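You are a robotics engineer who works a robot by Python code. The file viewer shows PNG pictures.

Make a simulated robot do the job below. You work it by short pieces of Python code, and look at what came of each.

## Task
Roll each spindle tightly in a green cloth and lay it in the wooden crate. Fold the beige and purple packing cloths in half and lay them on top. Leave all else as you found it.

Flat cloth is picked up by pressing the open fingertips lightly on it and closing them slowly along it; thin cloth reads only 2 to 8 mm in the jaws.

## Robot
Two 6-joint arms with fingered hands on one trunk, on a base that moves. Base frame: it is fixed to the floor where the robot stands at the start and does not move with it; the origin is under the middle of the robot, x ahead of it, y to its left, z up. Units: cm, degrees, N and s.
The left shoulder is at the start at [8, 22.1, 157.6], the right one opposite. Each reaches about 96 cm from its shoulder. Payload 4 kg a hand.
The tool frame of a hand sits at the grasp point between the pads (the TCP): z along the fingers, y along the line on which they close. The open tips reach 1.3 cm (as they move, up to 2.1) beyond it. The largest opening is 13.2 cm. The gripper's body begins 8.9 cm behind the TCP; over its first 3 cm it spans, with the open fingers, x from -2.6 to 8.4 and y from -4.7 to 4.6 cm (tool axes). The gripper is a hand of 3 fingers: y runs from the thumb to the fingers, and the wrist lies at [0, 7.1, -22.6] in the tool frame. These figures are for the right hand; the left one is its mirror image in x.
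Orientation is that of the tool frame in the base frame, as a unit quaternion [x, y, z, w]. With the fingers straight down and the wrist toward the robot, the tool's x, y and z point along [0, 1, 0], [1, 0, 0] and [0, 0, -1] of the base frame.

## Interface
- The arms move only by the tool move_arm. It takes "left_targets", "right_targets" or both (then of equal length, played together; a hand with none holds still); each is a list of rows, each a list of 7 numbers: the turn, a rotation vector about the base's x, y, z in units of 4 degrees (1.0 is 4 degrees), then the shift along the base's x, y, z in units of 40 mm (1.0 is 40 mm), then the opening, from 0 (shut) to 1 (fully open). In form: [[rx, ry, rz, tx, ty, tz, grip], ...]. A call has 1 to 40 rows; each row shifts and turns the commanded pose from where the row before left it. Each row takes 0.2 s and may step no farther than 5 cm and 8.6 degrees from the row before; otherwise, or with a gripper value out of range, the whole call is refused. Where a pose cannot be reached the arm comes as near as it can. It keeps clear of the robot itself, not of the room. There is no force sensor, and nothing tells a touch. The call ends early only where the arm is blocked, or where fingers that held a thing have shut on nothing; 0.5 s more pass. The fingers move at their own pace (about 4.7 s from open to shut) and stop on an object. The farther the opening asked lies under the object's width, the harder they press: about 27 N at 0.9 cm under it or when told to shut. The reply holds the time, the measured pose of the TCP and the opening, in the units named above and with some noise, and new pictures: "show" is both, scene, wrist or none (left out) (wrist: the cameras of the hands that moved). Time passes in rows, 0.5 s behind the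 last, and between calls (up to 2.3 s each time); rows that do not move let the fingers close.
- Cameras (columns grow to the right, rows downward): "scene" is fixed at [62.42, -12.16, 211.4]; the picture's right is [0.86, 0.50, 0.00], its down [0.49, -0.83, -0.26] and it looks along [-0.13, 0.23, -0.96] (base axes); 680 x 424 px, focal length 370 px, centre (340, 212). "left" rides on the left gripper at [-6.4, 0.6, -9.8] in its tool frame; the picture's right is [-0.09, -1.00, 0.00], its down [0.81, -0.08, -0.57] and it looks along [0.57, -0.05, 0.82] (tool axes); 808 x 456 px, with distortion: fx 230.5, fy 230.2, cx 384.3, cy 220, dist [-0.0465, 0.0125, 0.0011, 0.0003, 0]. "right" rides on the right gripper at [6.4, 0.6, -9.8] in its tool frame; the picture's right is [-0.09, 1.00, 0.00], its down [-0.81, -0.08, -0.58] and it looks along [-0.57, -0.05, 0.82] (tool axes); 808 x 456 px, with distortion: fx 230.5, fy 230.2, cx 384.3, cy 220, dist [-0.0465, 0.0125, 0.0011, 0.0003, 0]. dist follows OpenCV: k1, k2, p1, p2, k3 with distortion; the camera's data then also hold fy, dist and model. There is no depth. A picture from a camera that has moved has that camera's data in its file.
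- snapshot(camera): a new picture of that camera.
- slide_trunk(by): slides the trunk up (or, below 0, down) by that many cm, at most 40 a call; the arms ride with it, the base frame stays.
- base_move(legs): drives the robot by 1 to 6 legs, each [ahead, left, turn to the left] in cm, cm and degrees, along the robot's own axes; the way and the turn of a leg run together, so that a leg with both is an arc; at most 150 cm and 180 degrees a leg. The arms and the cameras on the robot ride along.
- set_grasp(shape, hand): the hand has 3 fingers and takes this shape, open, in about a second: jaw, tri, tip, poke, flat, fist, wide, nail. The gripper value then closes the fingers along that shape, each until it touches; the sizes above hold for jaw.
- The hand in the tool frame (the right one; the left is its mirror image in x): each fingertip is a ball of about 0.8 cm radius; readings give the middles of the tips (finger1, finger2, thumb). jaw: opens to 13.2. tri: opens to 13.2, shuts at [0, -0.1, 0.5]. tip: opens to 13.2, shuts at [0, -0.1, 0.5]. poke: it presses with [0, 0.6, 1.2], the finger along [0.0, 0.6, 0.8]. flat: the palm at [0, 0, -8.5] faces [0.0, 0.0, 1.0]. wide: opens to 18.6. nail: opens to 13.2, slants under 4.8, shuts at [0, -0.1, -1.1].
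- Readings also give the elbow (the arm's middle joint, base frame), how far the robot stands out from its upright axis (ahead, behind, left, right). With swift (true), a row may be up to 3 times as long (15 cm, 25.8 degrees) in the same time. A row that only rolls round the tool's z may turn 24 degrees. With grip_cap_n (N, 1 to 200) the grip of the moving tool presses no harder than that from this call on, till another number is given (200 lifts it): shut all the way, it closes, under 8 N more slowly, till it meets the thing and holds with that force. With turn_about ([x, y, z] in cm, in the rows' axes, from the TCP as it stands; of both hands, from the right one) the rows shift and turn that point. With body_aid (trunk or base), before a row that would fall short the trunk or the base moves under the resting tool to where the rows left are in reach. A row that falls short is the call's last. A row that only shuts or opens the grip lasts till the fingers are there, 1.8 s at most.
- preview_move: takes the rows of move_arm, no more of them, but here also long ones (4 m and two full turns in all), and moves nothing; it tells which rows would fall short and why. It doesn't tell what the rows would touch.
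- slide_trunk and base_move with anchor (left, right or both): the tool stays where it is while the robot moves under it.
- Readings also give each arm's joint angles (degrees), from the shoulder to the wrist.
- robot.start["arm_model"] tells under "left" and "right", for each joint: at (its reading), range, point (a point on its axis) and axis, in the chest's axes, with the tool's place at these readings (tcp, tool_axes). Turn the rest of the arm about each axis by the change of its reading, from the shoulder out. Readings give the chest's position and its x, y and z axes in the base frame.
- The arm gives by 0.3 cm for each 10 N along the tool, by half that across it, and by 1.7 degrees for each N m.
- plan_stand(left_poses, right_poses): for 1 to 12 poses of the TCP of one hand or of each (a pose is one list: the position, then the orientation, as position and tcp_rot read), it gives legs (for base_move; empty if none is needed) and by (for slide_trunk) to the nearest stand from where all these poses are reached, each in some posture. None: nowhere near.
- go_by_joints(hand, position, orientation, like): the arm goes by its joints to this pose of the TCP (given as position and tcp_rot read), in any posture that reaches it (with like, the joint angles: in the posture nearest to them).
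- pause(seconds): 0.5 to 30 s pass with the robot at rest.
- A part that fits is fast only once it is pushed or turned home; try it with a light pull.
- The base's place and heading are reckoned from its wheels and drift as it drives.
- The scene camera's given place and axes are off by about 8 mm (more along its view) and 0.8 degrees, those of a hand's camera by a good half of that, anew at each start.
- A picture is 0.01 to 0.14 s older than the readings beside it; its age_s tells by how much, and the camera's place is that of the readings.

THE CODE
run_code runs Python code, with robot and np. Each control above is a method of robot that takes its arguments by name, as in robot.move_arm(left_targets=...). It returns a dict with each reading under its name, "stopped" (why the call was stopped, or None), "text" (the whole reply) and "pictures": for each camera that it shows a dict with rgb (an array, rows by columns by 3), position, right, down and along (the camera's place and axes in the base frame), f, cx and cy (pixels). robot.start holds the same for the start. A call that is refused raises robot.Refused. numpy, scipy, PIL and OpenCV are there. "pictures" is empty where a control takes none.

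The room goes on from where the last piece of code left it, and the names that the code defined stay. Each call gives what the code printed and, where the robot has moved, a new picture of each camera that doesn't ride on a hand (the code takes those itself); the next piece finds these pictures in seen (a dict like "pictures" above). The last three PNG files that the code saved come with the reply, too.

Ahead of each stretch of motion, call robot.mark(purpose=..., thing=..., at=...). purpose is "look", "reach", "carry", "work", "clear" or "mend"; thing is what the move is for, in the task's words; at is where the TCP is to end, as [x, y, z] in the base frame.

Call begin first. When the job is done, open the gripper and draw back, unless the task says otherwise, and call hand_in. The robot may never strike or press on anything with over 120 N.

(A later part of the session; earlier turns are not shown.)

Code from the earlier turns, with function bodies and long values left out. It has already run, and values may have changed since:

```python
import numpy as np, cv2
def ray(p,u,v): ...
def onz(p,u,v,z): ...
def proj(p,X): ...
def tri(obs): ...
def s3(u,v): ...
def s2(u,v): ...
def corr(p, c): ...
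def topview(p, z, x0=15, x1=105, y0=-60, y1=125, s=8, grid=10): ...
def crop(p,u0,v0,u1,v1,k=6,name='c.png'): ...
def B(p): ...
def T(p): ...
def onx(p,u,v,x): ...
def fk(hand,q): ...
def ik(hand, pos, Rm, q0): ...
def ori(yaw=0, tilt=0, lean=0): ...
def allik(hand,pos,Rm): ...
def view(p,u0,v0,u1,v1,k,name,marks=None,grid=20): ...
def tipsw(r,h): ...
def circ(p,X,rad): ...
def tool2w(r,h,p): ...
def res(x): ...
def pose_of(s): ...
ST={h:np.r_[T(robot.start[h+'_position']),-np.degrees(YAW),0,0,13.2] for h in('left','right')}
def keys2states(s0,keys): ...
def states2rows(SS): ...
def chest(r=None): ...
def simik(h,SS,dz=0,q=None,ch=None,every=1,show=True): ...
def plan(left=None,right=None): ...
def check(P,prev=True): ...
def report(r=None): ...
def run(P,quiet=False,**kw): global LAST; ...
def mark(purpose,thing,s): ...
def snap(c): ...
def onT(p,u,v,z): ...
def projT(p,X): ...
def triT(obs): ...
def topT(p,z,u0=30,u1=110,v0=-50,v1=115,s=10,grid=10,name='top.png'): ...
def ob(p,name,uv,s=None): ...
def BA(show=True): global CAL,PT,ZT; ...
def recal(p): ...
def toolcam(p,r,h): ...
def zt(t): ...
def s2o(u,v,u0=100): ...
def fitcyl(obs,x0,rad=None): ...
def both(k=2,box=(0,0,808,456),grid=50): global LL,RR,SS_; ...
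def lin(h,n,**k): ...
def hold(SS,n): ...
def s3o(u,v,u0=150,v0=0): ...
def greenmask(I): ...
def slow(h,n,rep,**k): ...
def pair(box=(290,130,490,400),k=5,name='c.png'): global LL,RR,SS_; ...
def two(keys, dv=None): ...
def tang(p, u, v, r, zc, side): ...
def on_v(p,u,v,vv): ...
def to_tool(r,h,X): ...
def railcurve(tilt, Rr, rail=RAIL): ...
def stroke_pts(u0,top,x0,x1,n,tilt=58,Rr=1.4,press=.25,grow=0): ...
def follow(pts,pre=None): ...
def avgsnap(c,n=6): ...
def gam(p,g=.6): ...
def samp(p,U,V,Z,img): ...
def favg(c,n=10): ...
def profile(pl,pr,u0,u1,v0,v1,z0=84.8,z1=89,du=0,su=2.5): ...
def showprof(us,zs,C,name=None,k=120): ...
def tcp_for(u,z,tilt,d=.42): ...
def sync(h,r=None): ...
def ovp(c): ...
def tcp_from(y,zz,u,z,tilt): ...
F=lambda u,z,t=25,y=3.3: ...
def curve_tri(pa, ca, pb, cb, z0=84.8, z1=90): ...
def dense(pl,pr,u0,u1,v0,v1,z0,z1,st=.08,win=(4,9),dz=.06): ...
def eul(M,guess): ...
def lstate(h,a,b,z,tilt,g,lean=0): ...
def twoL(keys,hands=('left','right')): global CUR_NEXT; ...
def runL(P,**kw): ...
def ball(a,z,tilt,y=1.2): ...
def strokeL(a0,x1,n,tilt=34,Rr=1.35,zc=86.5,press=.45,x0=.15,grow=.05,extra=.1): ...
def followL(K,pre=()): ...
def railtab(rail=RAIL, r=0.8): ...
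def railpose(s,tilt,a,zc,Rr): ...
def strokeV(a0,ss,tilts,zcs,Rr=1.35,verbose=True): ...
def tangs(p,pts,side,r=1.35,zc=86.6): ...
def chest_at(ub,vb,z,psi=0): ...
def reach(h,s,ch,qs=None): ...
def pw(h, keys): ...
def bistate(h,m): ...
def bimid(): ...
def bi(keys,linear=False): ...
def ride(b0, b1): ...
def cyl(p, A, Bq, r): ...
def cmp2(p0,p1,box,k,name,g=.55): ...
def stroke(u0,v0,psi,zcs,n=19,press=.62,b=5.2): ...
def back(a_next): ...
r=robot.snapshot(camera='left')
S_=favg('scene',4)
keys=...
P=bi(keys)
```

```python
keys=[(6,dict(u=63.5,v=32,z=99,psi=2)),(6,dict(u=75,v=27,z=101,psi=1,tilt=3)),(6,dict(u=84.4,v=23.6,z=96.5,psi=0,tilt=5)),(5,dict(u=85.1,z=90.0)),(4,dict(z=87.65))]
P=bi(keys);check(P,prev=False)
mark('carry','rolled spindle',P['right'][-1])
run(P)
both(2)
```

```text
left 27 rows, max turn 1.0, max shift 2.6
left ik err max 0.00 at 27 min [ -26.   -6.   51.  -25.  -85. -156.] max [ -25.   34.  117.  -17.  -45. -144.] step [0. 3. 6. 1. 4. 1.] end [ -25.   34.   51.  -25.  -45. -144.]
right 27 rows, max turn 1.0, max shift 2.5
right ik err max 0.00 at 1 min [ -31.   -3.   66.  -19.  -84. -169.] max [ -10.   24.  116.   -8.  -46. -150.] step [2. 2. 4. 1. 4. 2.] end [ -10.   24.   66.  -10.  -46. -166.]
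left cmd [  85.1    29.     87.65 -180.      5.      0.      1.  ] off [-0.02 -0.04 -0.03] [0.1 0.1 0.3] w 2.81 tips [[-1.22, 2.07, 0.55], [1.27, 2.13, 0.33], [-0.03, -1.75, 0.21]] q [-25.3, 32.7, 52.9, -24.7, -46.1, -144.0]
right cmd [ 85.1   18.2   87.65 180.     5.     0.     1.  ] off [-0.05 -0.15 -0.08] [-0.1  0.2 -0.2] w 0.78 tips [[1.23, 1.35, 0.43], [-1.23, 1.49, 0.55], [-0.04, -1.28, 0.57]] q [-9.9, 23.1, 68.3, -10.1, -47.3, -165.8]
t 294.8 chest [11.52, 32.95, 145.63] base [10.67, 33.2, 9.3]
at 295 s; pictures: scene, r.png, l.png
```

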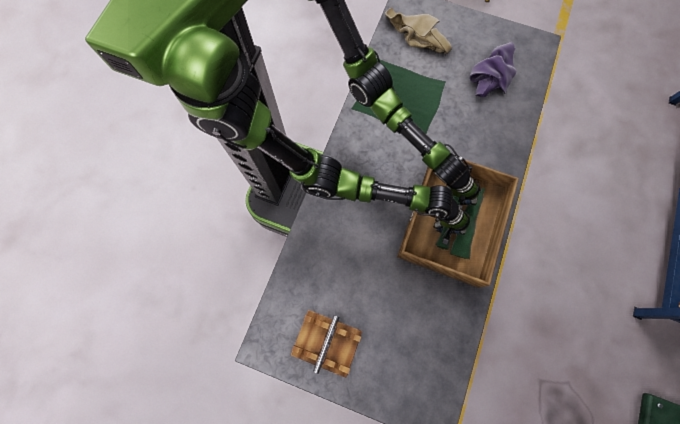

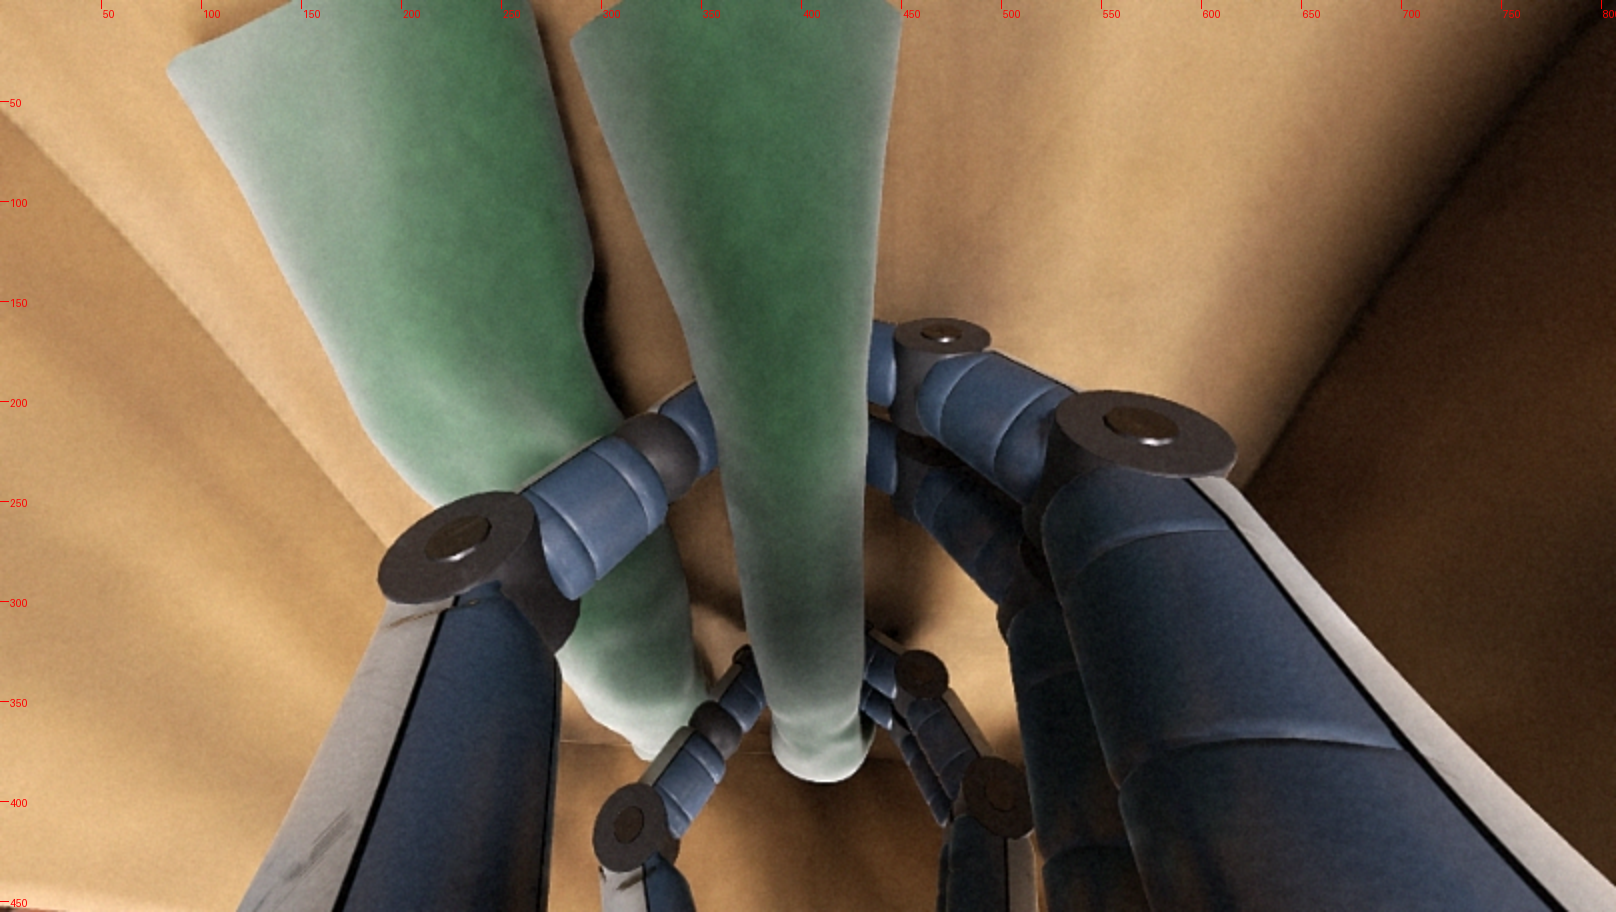

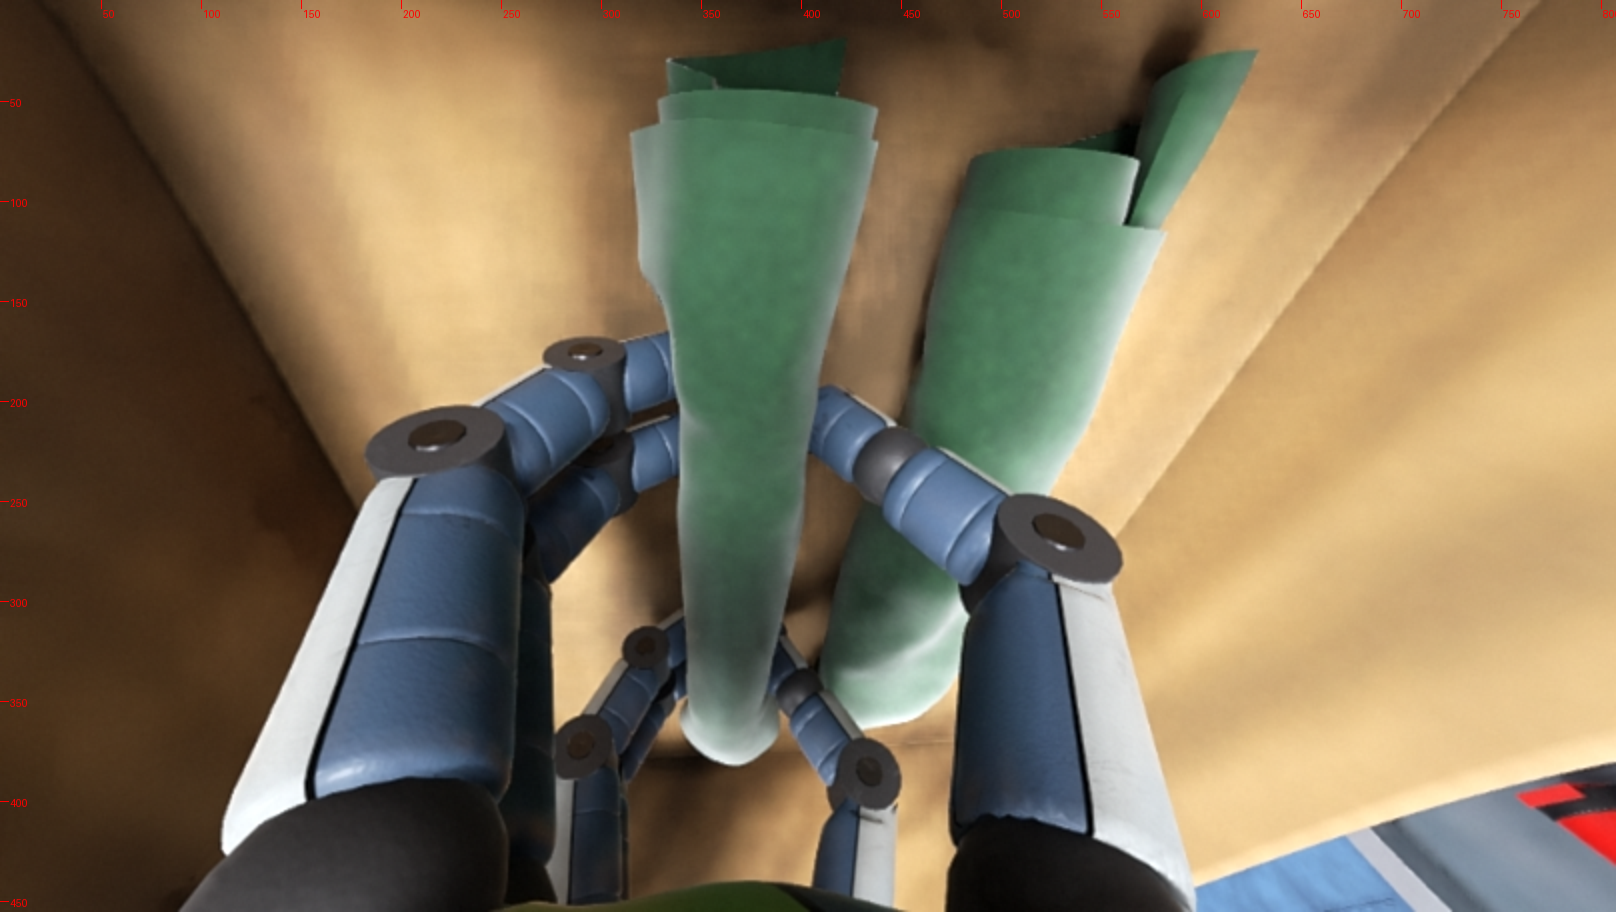

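```python
mark('clear','rolled spindle',[84.5,18.2,93])
P=bi([(1,dict(z=87.45)),(6,dict(g=3.1)),(4,dict(g=4.9,z=87.8))],linear=True)
run(P)
pair((200,10,600,400),2)
```

```text
left cmd [  85.1   29.    87.8 -180.     5.     0.     4.9] off [-0.05  0.03  0.02] [0.3 0.1 0.3] w 4.91 tips [[-1.19, 3.28, 0.51], [1.15, 3.18, 0.52], [0.05, -3.29, 0.4]] q [-25.2, 32.5, 53.5, -24.6, -46.5, -144.4]
right cmd [ 85.1  18.2  87.8 180.    5.    0.    4.9] off [-0.01 -0.11 -0.14] [-0.1  0.2 -0.2] w 4.88 tips [[1.17, 3.3, 0.5], [-1.2, 3.23, 0.48], [-0.04, -3.28, 0.42]] q [-9.9, 23.1, 68.3, -10.1, -47.4, -165.8]
t 299.2 chest [11.49, 32.95, 145.63] base [10.68, 33.21, 9.3]
at 299 s; pictures: scene, c.png
```

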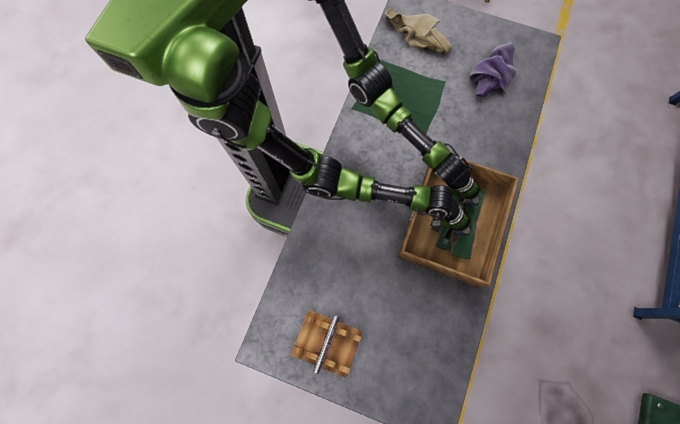

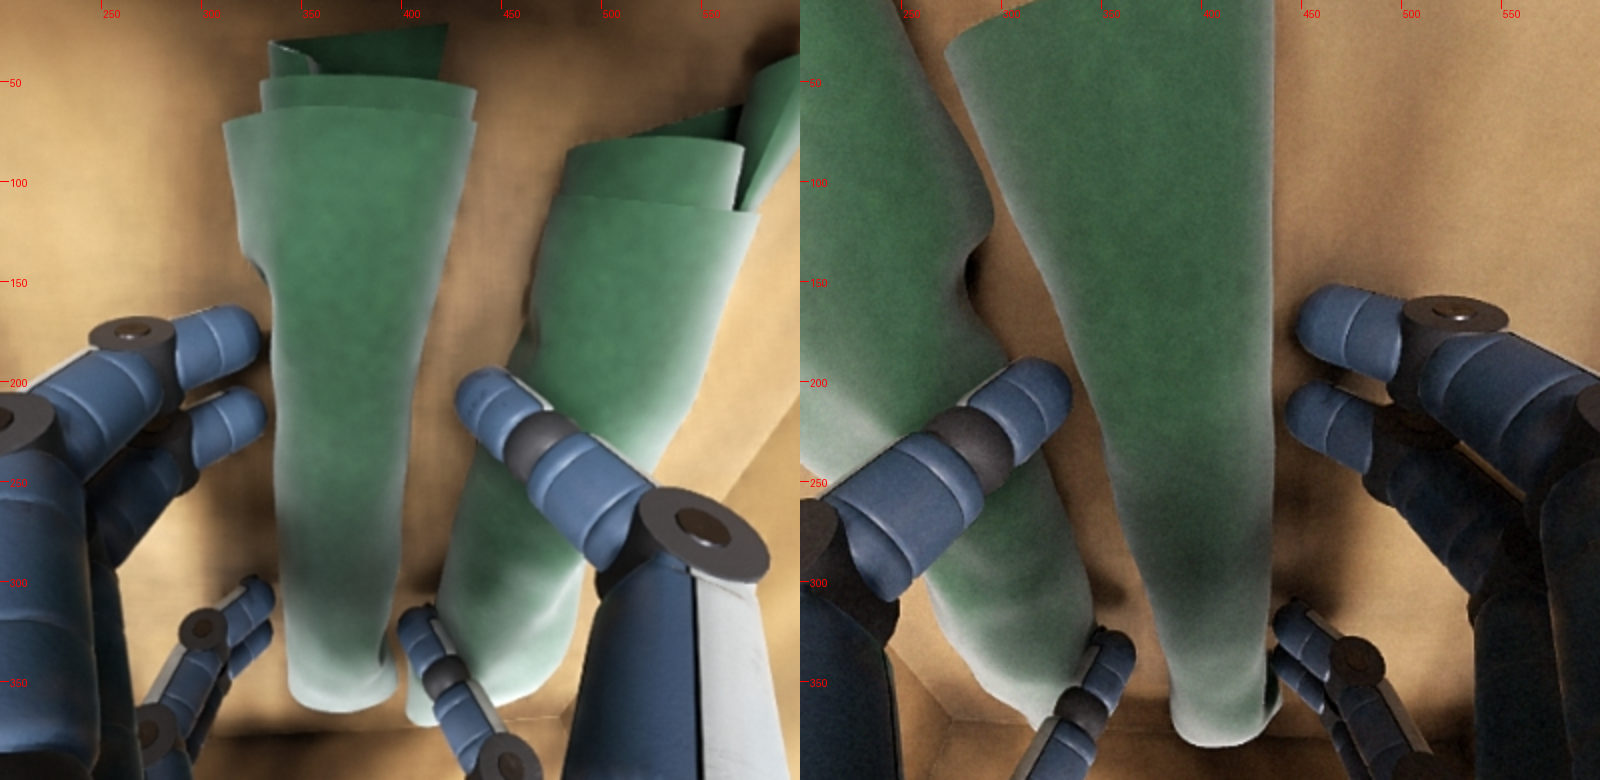

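```python
P=plan(right=[(5,dict(u=84.4,z=95.5)),(5,dict(u=80,v=14,z=101,yaw=165,tilt=7)),(12,dict(u=65,v=-10,z=99.5,yaw=80,tilt=20,g=4.2)),(13,dict(u=57.55,v=-31.3,z=94.5,yaw=0,tilt=32))],
       left=[(5,dict(u=84.4,z=95.5)),(5,dict(u=79,v=30.5,z=101,tilt=4)),(8,dict(u=60,v=36.5,z=100,tilt=1,g=3.4)),(9,dict(u=44,v=41,z=95,tilt=-1.5))])
check(P)
```

```text
left 35 rows, max turn 0.4, max shift 2.9
left ik err max 0.00 at 27 min [ -41.  -30.   52.  -25.  -85. -156.] max [ -25.   33.  137.  -18.  -45. -140.] step [2. 4. 5. 1. 3. 2.] end [ -41.  -30.  137.  -25.  -77. -140.]
right 35 rows, max turn 8.3, max shift 2.7
right ik err max 0.00 at 34 min [ -10.    1.   67.  -35. -112. -168.] max [ 56.  24. 118.  -7. -47. -58.] step [4. 2. 4. 3. 3. 5.] end [  56.   17.   90.   -7. -112.  -58.]
every row is in reach
left fingertips at the last pose, as now bent (base frame): [[33.7, 47.9, 94.6], [34.1, 45.6, 94.6], [40.4, 47.8, 94.5]]
right fingertips at the last pose, as now bent (base frame): [[64.4, -20.5, 95.8], [64.7, -22.9, 95.7], [59.0, -22.6, 92.4]]
at 299 s; pictures: scene
```

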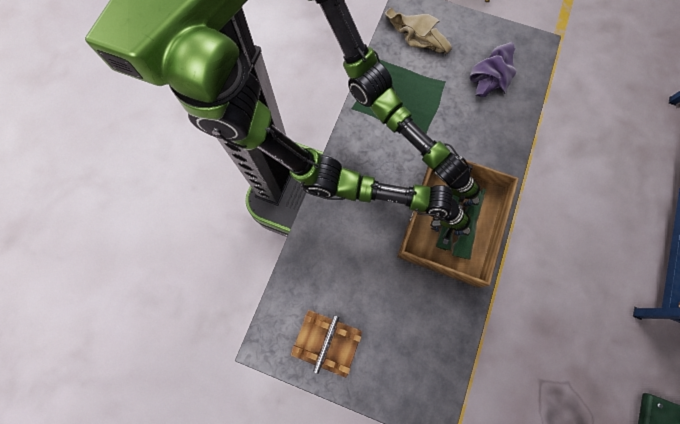

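```python
mark('reach','spindle',[60.15,-31.3,88.7])
run(P)
both(2)
```

```text
left cmd [  44.    41.    95.  -180.    -1.5    0.     3.4] off [-0.04 -0.05  0.06] [ 0.1 -0.  -0.1] w 3.59 tips [[-1.23, 2.58, 0.53], [1.17, 2.48, 0.49], [0.02, -2.63, 0.48]] q [-41.8, -30.4, 137.5, -24.9, -77.5, -139.8]
right cmd [ 57.55 -31.3   94.5    0.    32.     0.     4.2 ] off [-0.07 -0.11 -0.07] [-0.1 -0.  -0. ] w 4.37 tips [[1.21, 2.88, 0.53], [-1.22, 2.89, 0.43], [0.03, -3.12, 0.42]] q [56.1, 17.2, 90.0, -7.1, -111.4, -58.1]
t 306.9 chest [11.18, 32.85, 145.64] base [10.68, 33.2, 9.3]
at 307 s; pictures: scene, r.png, l.png
```

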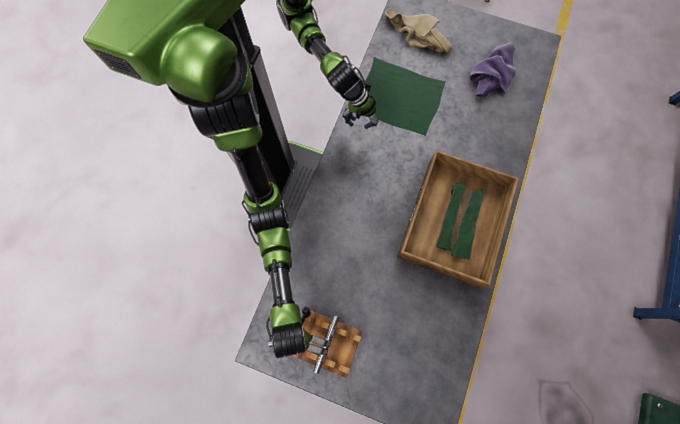

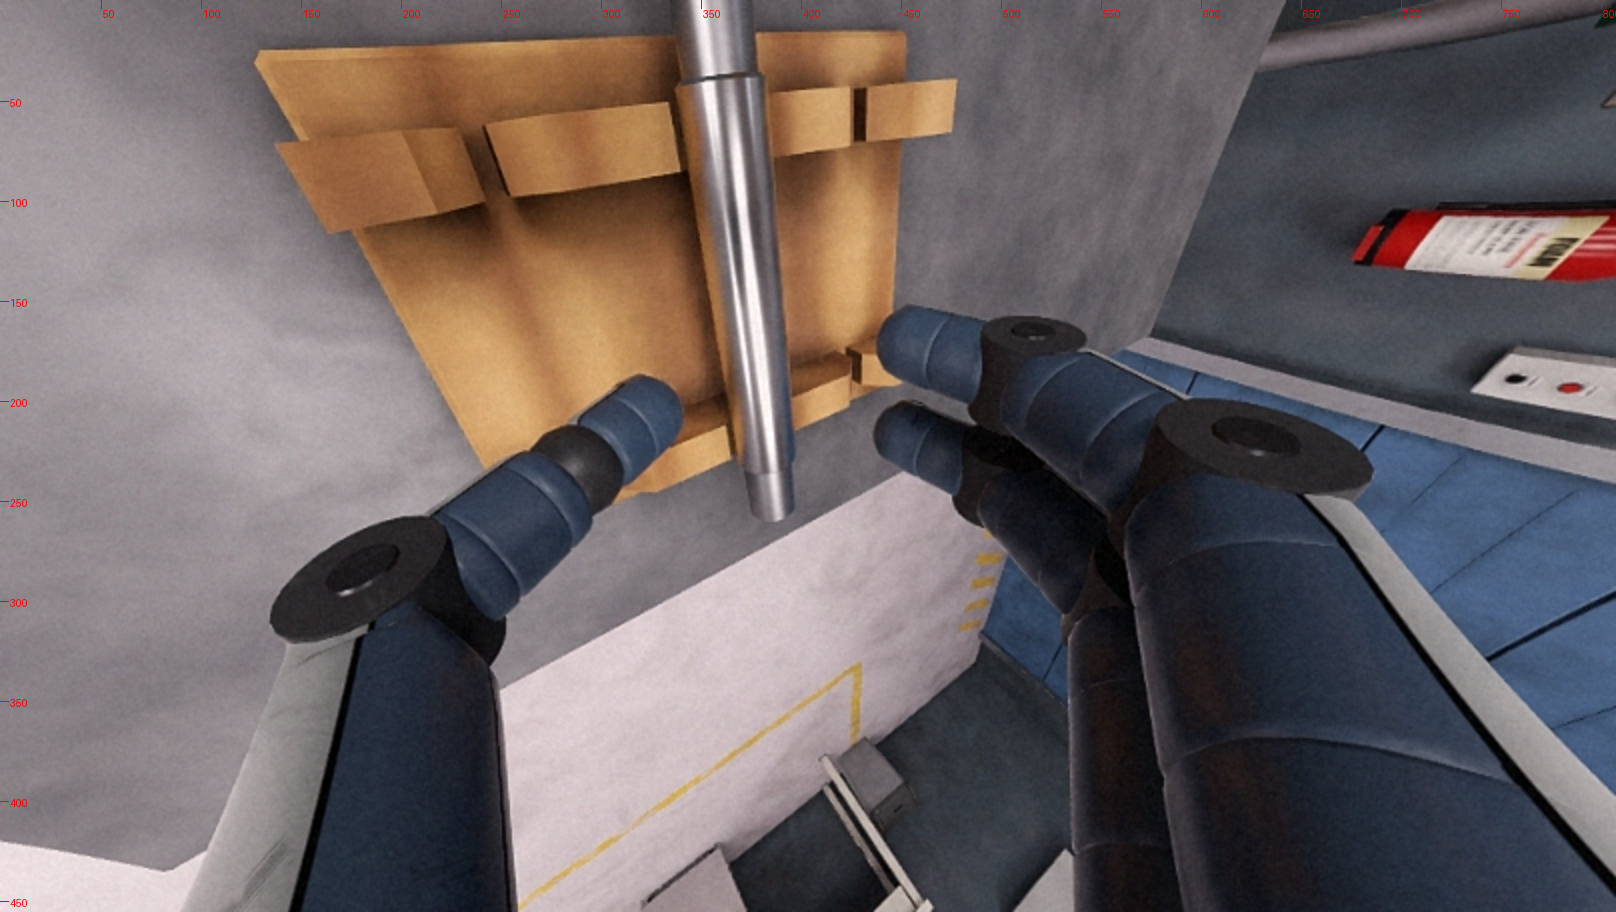

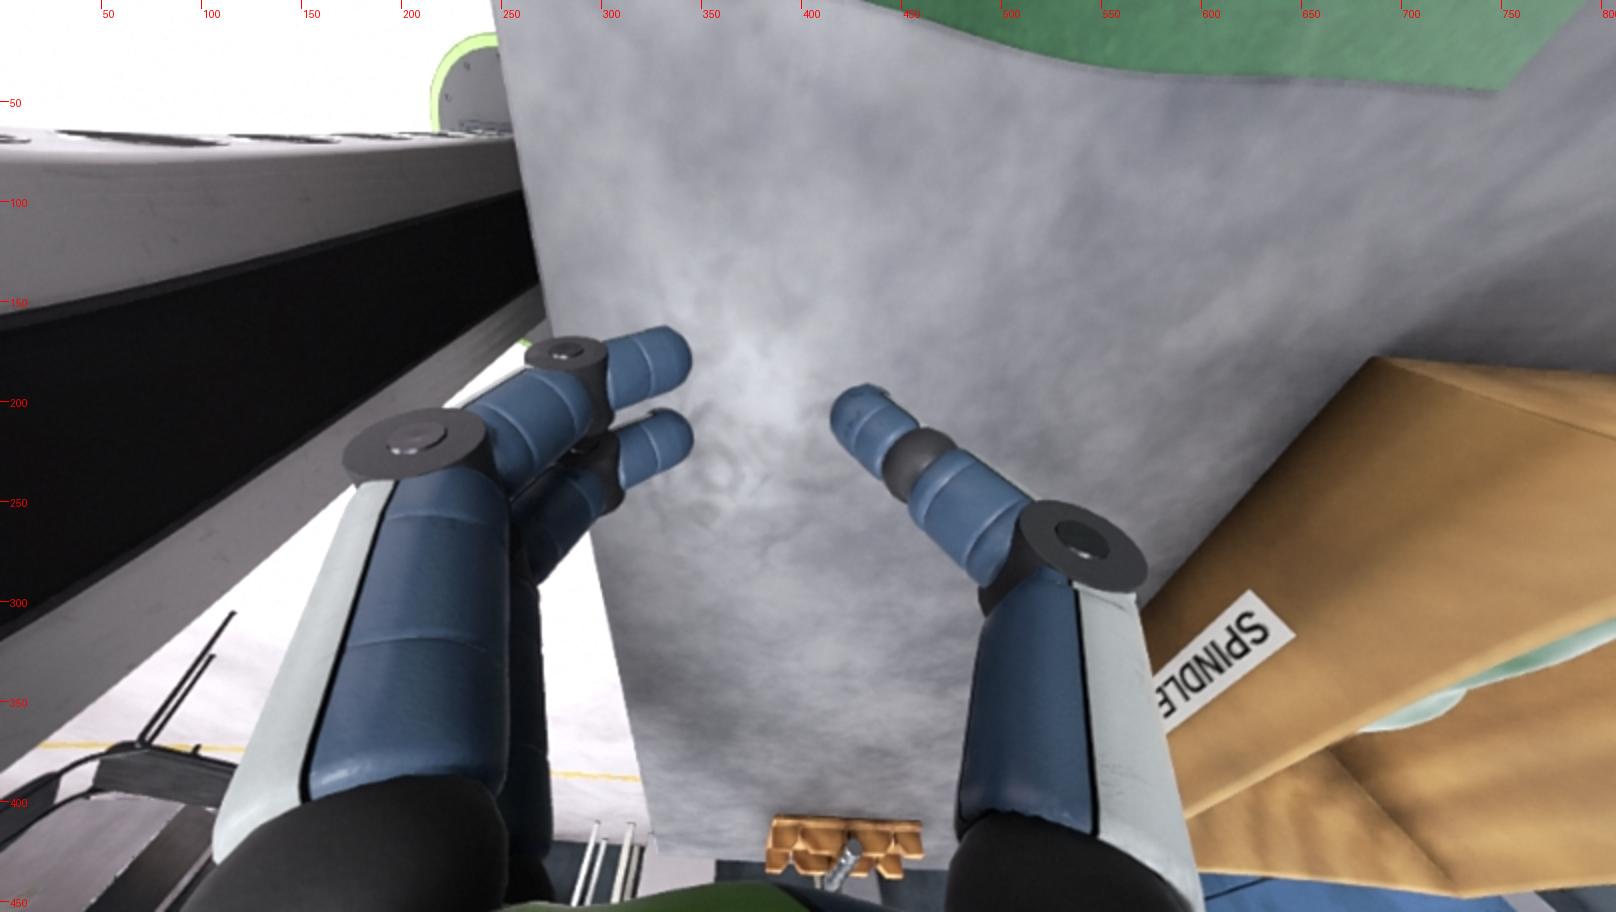

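```python
print(cyl(RR,(681,90),(764,82),1.2),cyl(RR,(712,300),(783,290),1.2),cyl(RR,(738,462),(795,455),1.2))
tangs(RR,[(681,90),(712,300),(738,462)],-1,1.2,88.35);tangs(RR,[(764,82),(783,290),(795,455)],1,1.2,88.35)
print(onT(RR,*s2(722,73),89.55),onT(RR,*s2(767,474),89.55))
```

```text
(np.float64(60.88), 86.99, np.float64(-25.2)) (np.float64(60.39), 88.0, np.float64(-31.0)) (np.float64(60.37), 88.09, np.float64(-37.9))
[(60.28, -25.3), (60.24, -30.9), (60.26, -37.7)]
[(60.03, -25.3), (60.17, -30.8), (60.21, -37.6)]
[ 59.54405487 -25.12922002  89.55      ] [ 59.53347392 -37.39147007  89.55      ]
at 307 s; pictures: none, as the robot has not moved
```

```python
k=tcp_for(60.25,88.35,17,.36)
P=plan(right=[(4,dict(u=59.5,z=91,tilt=21)),(4,k)])
check(P,prev=False);run(P,quiet=True)
P={'right':pw('right',[(1,dict(g=1.3)),(1,{})])}
run(P)
RR=snap('right');view(RR,200,0,600,300,3,'r.png')
```

```text
right 8 rows, max turn 3.7, max shift 1.3
right ik err max 0.00 at 8 min [  48.   17.   68.  -18. -112.  -58.] max [  56.   26.   90.   -7. -109.  -51.] step [2. 2. 5. 3. 1. 1.] end [  48.   26.   68.  -18. -109.  -51.]
left cmd [  44.    41.    95.  -180.    -1.5    0.     3.4] off [-0.02 -0.09  0.06] [ 0.1 -0.  -0.1] w 3.59 tips [[-1.23, 2.58, 0.53], [1.17, 2.48, 0.49], [0.02, -2.63, 0.48]] q [-41.9, -30.5, 137.6, -25.0, -77.4, -139.8]
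right cmd [ 60.14 -31.3   88.69   0.    17.     0.     1.3 ] off [-0.09 -0.1  -0.16] [-0.   0.   0.1] w 2.38 tips [[1.19, 1.8, 0.49], [-1.16, 1.87, 0.52], [0.01, -1.65, 0.15]] q [48.5, 25.3, 69.4, -18.0, -109.4, -52.0]
t 310.7 chest [11.28, 32.77, 145.63] base [10.68, 33.21, 9.3]
at 311 s; pictures: scene, r.png
```

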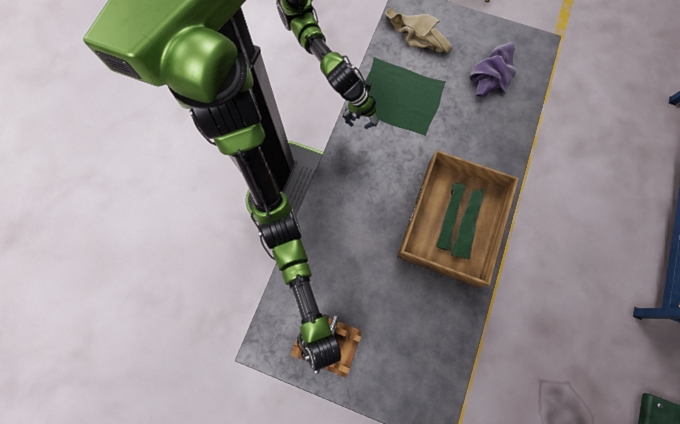

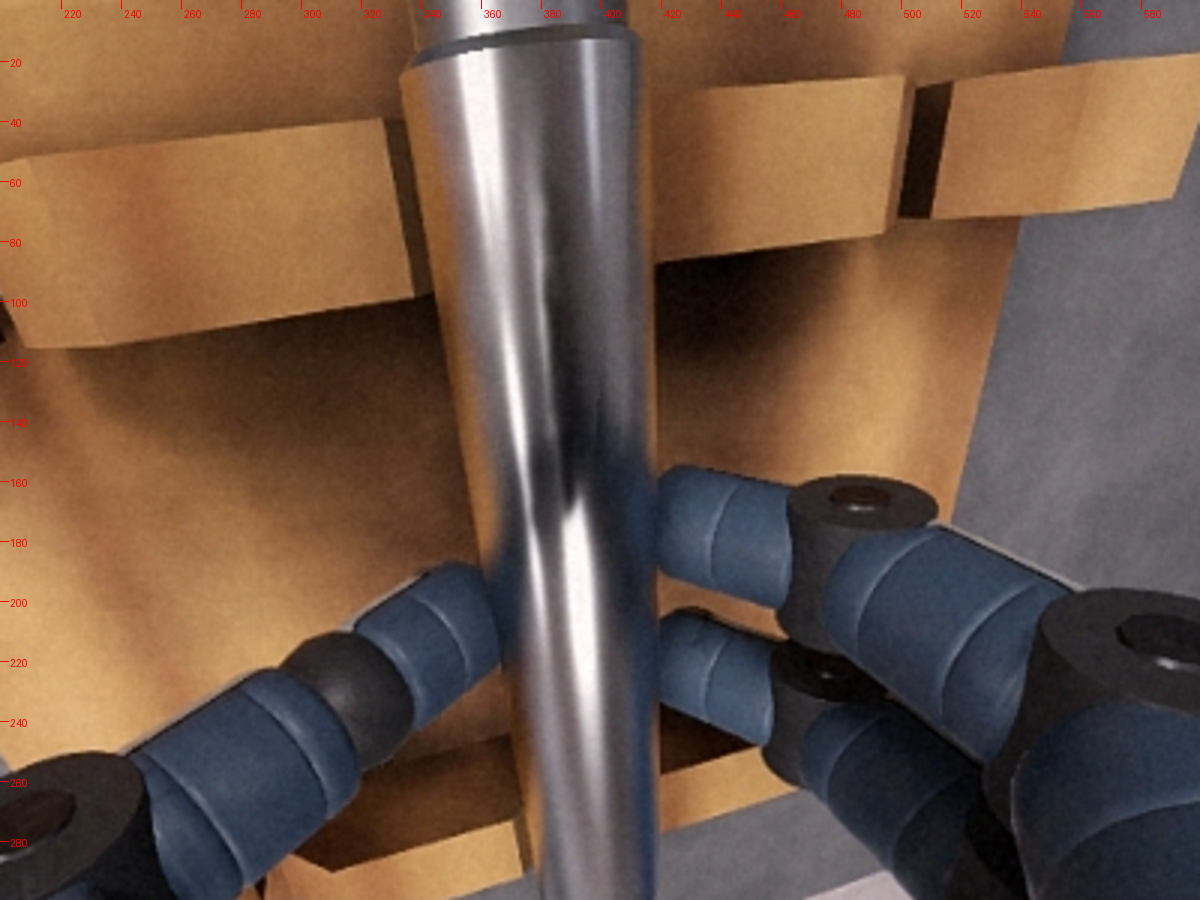

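```python
P=plan(right=[(5,dict(u=59.2,z=93.5,tilt=27)),(11,dict(u=61,v=-11,z=96.5,yaw=72,tilt=19)),(12,dict(u=53,v=19,z=94.5,yaw=148,tilt=4)),(9,dict(u=46.4,v=33,z=92,yaw=180,tilt=0))],
       left=[(20,{}),(10,dict(u=42.5,v=44.5,z=96))])
ok=check(P)
mark('carry','spindle',[46.2,62.7,86.55])
if ok: run(P)
S_=favg('scene',6);topT(S_,85.15,30,110,40,115,12,5,'top.png')
```

```text
left 37 rows, max turn 0.0, max shift 0.6
left ik err max 0.00 at 22 min [ -41.  -36.  137.  -24.  -77. -146.] max [ -34.  -30.  142.  -21.  -73. -141.] step [1. 1. 1. 0. 1. 1.] end [ -34.  -36.  142.  -21.  -73. -146.]
right 37 rows, max turn 8.8, max shift 2.9
right ik err max 0.00 at 1 min [ -57.  -18.   69.  -39. -113. -126.] max [ 52.  26. 128. -11. -84. -51.] step [5. 3. 4. 3. 3. 5.] end [ -57.  -13.  120.  -33.  -84. -126.]
every row is in reach
left fingertips at the last pose, as now bent (base frame): [[32.3, 51.3, 95.6], [32.8, 48.9, 95.6], [37.7, 50.9, 95.6]]
right fingertips at the last pose, as now bent (base frame): [[39.1, 38.2, 91.4], [38.7, 40.5, 91.4], [42.4, 39.9, 91.7]]
at 311 s; pictures: scene, top.png
```

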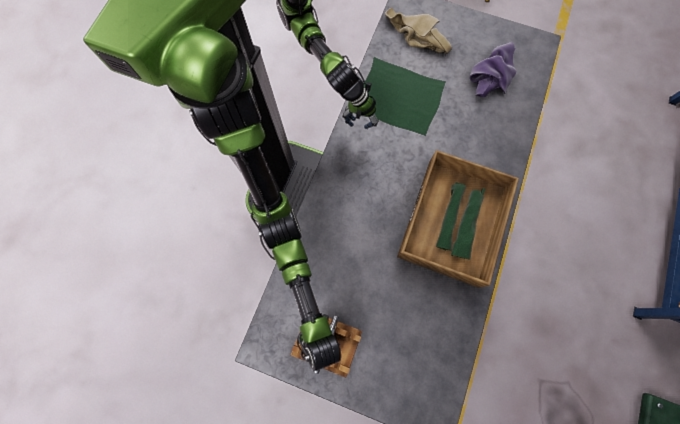

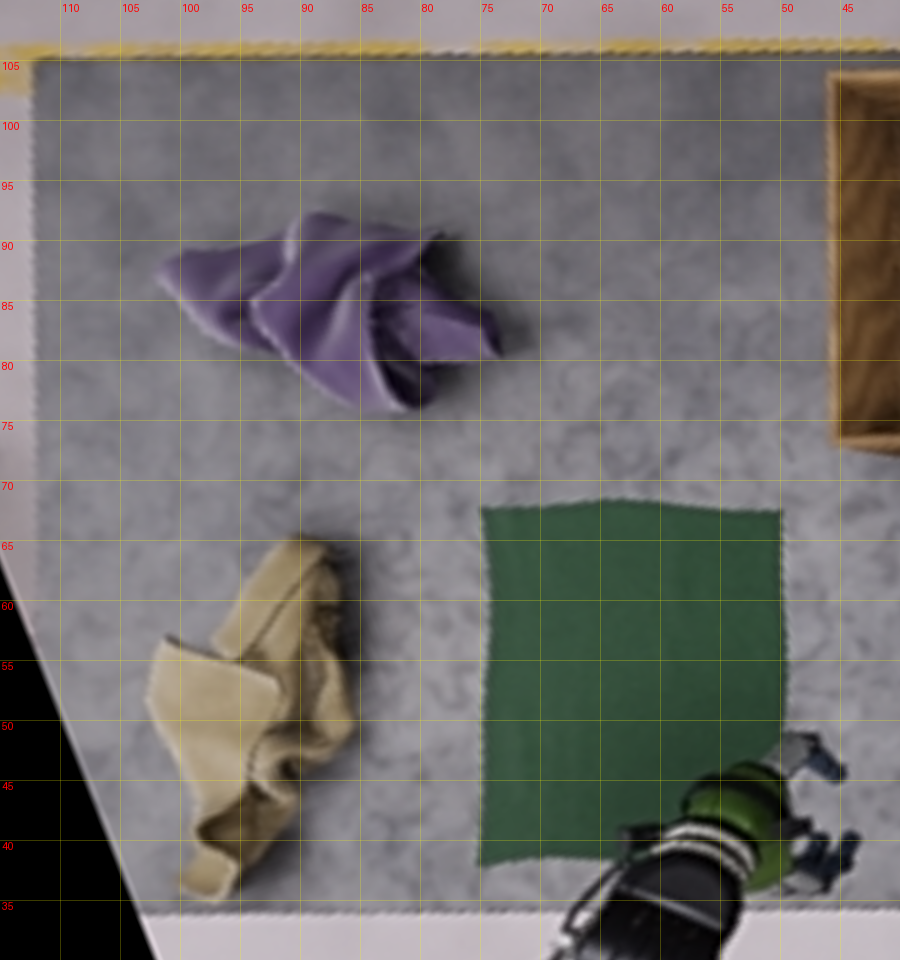

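```python
P=plan(right=[(5,dict(u=59.2,z=93.5,tilt=27)),(12,dict(u=61,v=-11,z=96.5,yaw=72,tilt=19)),(12,dict(u=53,v=19,z=94.5,yaw=148,tilt=4)),(9,dict(u=46.4,v=33,z=92,yaw=180,tilt=0))],
       left=[(20,{}),(10,dict(u=43.5,v=44.5,z=95.5))])
ok=check(P)
mark('carry','spindle',[46.2,62.7,86.55])
if ok: run(P)
```

```text
left 38 rows, max turn 0.0, max shift 0.5
left ik err max 0.00 at 22 min [ -41.  -35.  137.  -24.  -77. -148.] max [ -32.  -30.  140.  -20.  -73. -141.] step [1. 1. 0. 1. 1. 1.] end [ -32.  -35.  140.  -20.  -73. -148.]
right 38 rows, max turn 8.0, max shift 2.9
right ik err max 0.00 at 1 min [ -57.  -18.   69.  -39. -113. -126.] max [ 52.  26. 128. -11. -84. -51.] step [5. 3. 4. 3. 3. 4.] end [ -57.  -13.  120.  -33.  -84. -126.]
every row is in reach
left fingertips at the last pose, as now bent (base frame): [[33.3, 51.4, 95.1], [33.8, 49.1, 95.1], [38.6, 51.0, 95.0]]
right fingertips at the last pose, as now bent (base frame): [[39.1, 38.2, 91.4], [38.7, 40.5, 91.4], [42.4, 39.9, 91.7]]
left cmd [  43.5   44.5   95.5 -180.    -1.5    0.     3.4] off [-0.08 -0.04  0.04] [ 0.1 -0.  -0.1] w 3.59 tips [[-1.23, 2.58, 0.53], [1.17, 2.48, 0.49], [0.02, -2.63, 0.48]] q [-33.7, -34.9, 140.6, -20.9, -73.1, -146.7]
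right cmd [ 46.4  33.   92.  180.    0.    0.    1.3] off [-0.11 -0.08 -0.01] [-0.2  0.   0.2] w 2.22 tips [[1.13, 1.73, 0.44], [-1.22, 1.69, 0.5], [0.0, -1.83, 0.38]] q [-57.6, -14.1, 120.9, -33.3, -84.0, -125.4]
t 319.5 chest [11.11, 33.01, 145.63] base [10.68, 33.2, 9.3]
at 319 s; pictures: scene
```

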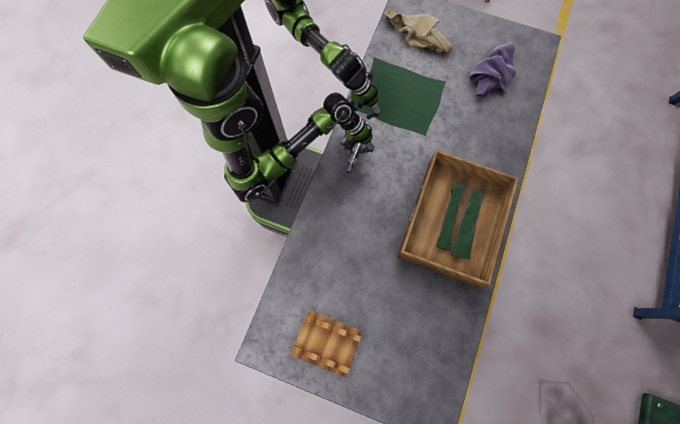

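```python
mark('carry','spindle',[46.2,62.7,86.55])
LAST=robot.base_move(legs=[[0.2,28.7,0]])
print(LAST['text'][:300])
for h in('left','right'):
    g=ST[h][6];sync(h);ST[h][6]=g
report()
print(T(np.r_[LAST['robot x, y, heading'][:2],0]))
both(2)
```

```text
clock: 322.1
left_position: [31.28, 79.77, 95.5]
left_tcp_rot: [0.761, -0.649, -0.008, 0.01]
left_width: 3.59
left_shape: jaw
left_fingertips: [[-1.23, 2.58, 0.53], [1.17, 2.48, 0.49], [0.02, -2.63, 0.48]]
left_joint angles: [-33.6, -34.9, 0.0, 140.5, -20.8, -73.0, -146.7]
left_elbow: [-6.2, 92.3, 1
left cmd [  43.18   74.01   95.5  -179.77   -1.47   -0.05    3.4 ] off [0. 0. 0.] [ 0.  0. -0.] w 3.59 tips [[-1.23, 2.58, 0.53], [1.17, 2.48, 0.49], [0.02, -2.63, 0.48]] q [-33.6, -34.9, 140.5, -20.8, -73.0, -146.7]
right cmd [ 46.12  62.45  91.96 180.56  -0.01  -0.16   1.3 ] off [0. 0. 0.] [-0.  0.  0.] w 2.22 tips [[1.13, 1.73, 0.44], [-1.22, 1.69, 0.5], [0.0, -1.83, 0.38]] q [-57.6, -14.1, 120.8, -33.3, -83.9, -125.4]
t 322.1 chest [6.44, 62.02, 145.63] base [6.35, 61.91, 9.9]
[15.79914027 60.19599461  0.        ]
at 322 s; pictures: scene, r.png, l.png
```

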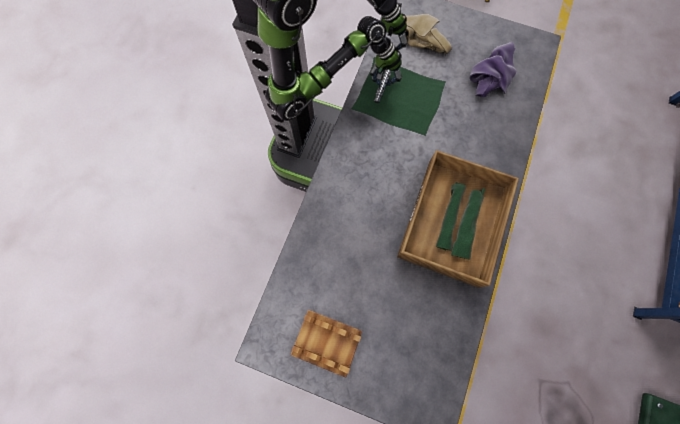

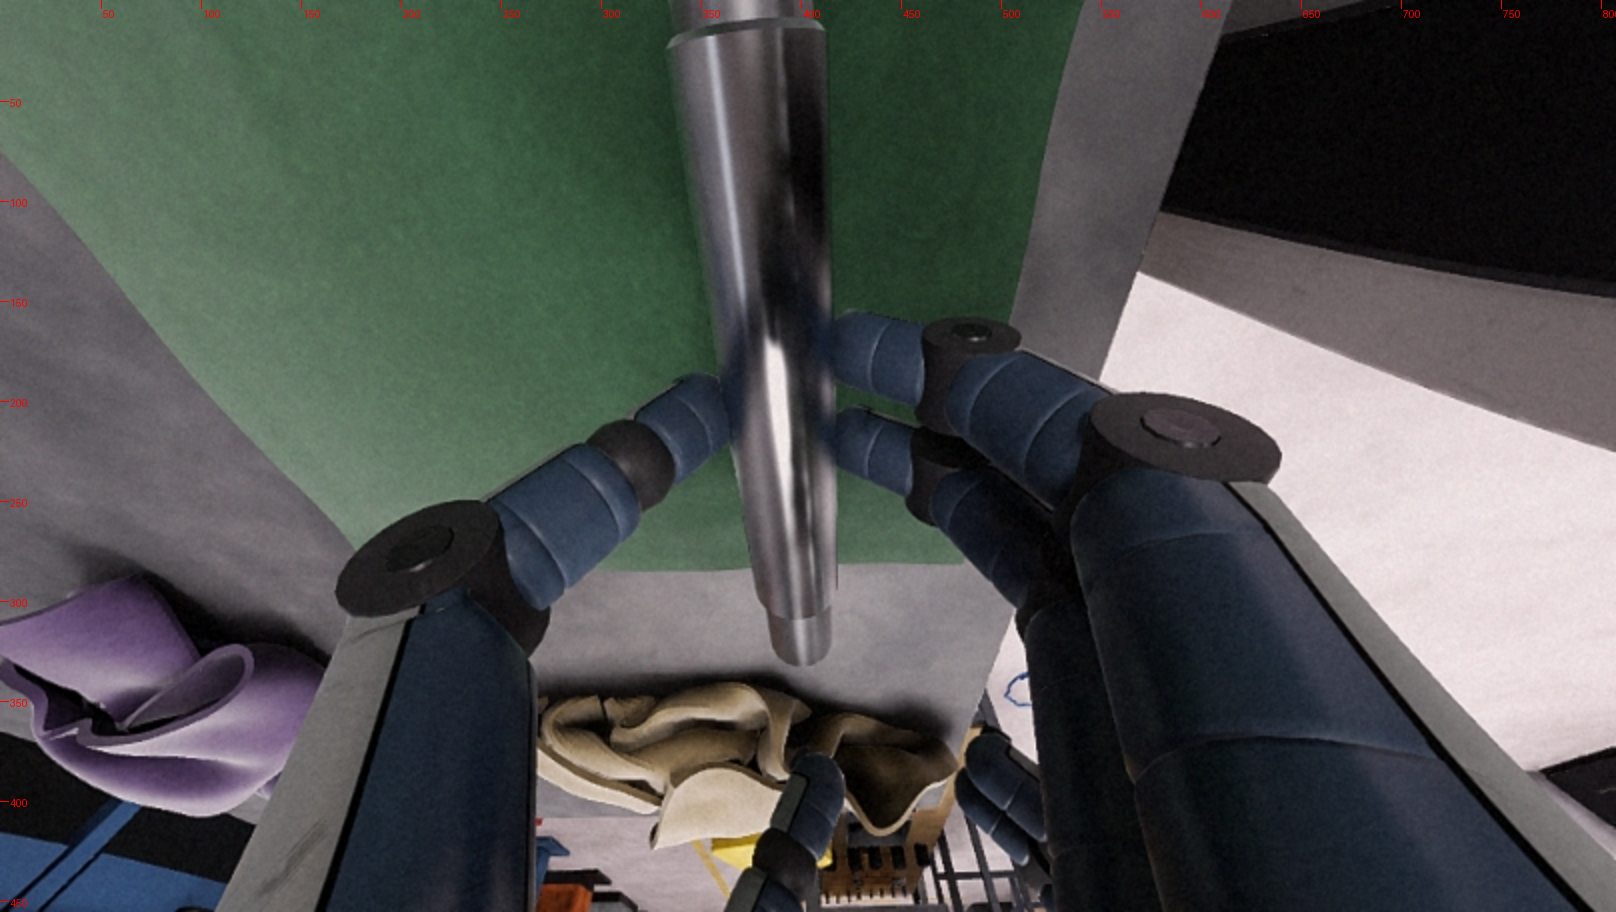

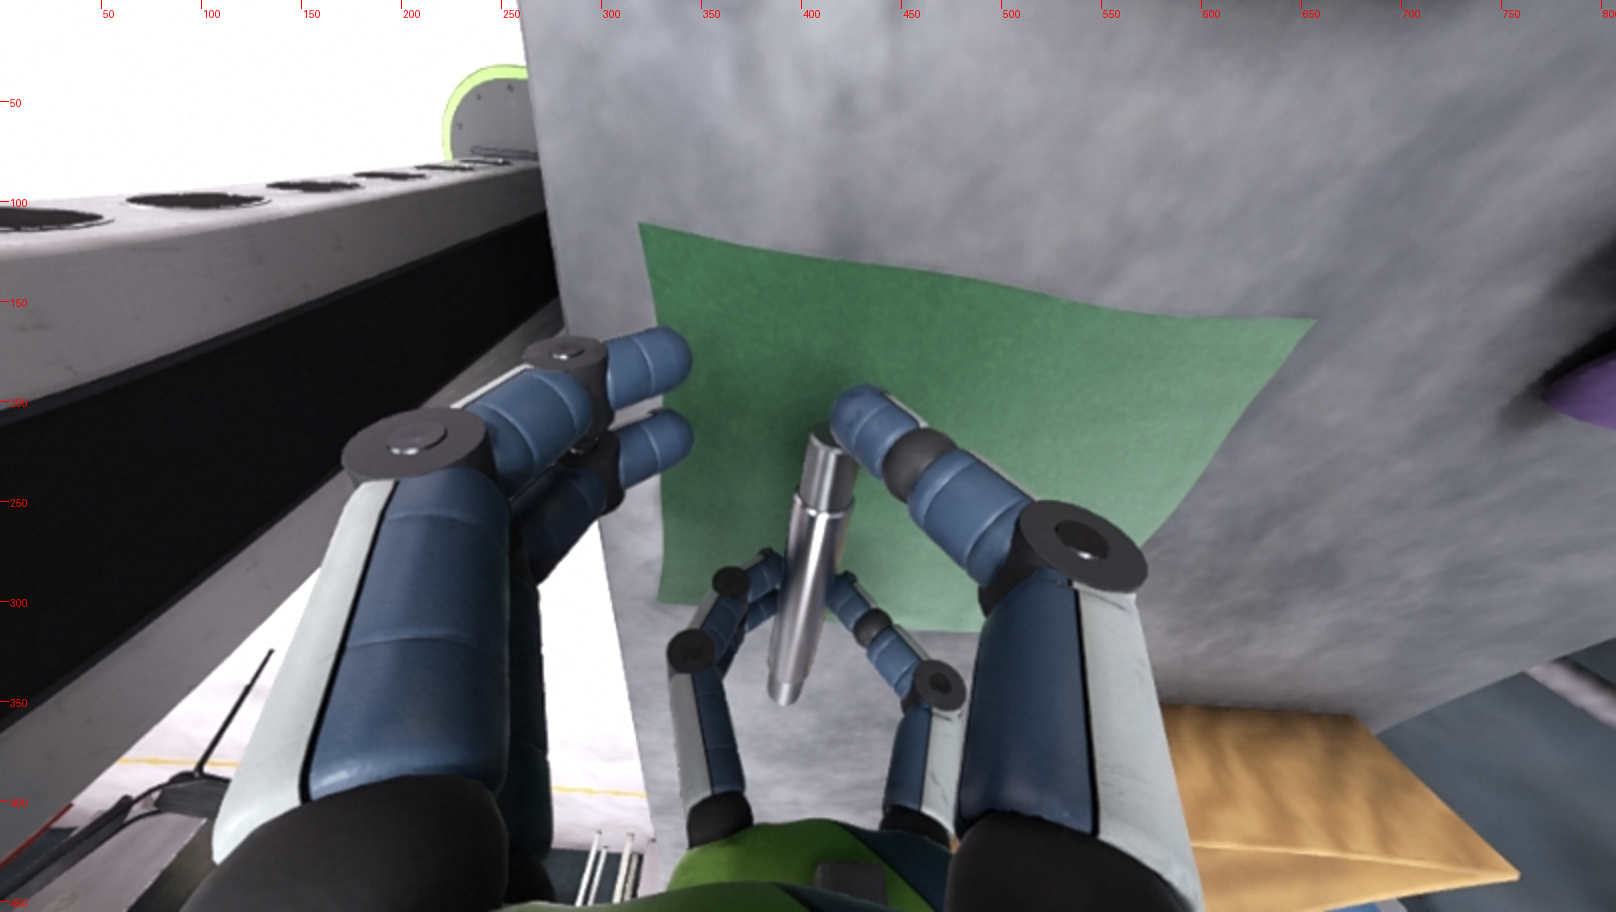

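```python
print('L near',[onT(LL,*s2(*q),85.15)[:2].round(2) for q in [(638,222),(655,305),(662,400),(662,490),(664,560),(658,601)]])
print('L left',[onT(LL,*s2(*q),85.15)[:2].round(2) for q in [(740,244),(900,268),(1100,304),(1316,320)]])
print('L far',[onT(LL,*s2(*q),85.15)[:2].round(2) for q in [(1250,402),(1190,492),(1148,543)]])
print('L right',[onT(LL,*s2(*q),85.15)[:2].round(2) for q in [(700,604),(850,625),(975,631)]])
print('R near',[onT(RR,*s2(*q),85.15)[:2].round(2) for q in [(1082,3),(1052,110),(1030,230),(1013,310),(963,563)]])
print('R left',[onT(RR,*s2(*q),85.15)[:2].round(2) for q in [(850,563),(700,570),(600,570)]])
print('R far',[onT(RR,*s2(*q),85.15)[:2].round(2) for q in [(3,155),(100,270),(220,410),(350,540)]])
print('table edge',[onT(LL,*s2(*q),85.0)[:2].round(2) for q in [(520,5),(560,300),(650,830)]],[onT(RR,*s2(*q),85.0)[:2].round(2) for q in [(1232,5),(1135,272),(985,690)]])
print('crate',onT(LL,*s2(1355,715),85.0).round(2),onT(LL,*s2(1519,877),95.0).round(2))
topT(LL,85.15,32,72,45,80,25,5,'top.png')
```

```text
L near [array([37.72, 76.11]), array([38.29, 72.72]), array([38.45, 67.84]), array([38.25, 61.79]), array([38.16, 55.65]), array([37.57, 51.13])]
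L left [array([41.88, 75.67]), array([48.62, 75.43]), array([57.76, 74.97]), array([67.84, 75.46])]
L far [array([67.86, 71.16]), array([68.56, 65.18]), array([68.57, 60.88])]
L right [array([40.57, 51.2 ]), array([51.65, 50.07]), array([61.1, 50.4])]
R near [array([38.09, 55.2 ]), array([38.28, 57.4 ]), array([38.18, 60.53]), array([38.17, 63.11]), array([37.78, 76.15])]
R left [array([43.47, 75.61]), array([50.99, 75.5 ]), array([56.05, 75.12])]
R far [array([67.73, 56.22]), array([68.24, 59.22]), array([68.57, 64.56]), array([67.8 , 72.08])]
table edge [array([34.1 , 82.51]), array([33.97, 72.48]), array([33.86, -4.19])] [array([34.21, 55.5 ]), array([34.22, 62.11]), array([33.92, 89.75])]
crate [100.95  41.31  85.  ] [100.4   41.32  95.  ]
at 322 s; pictures: top.png
```

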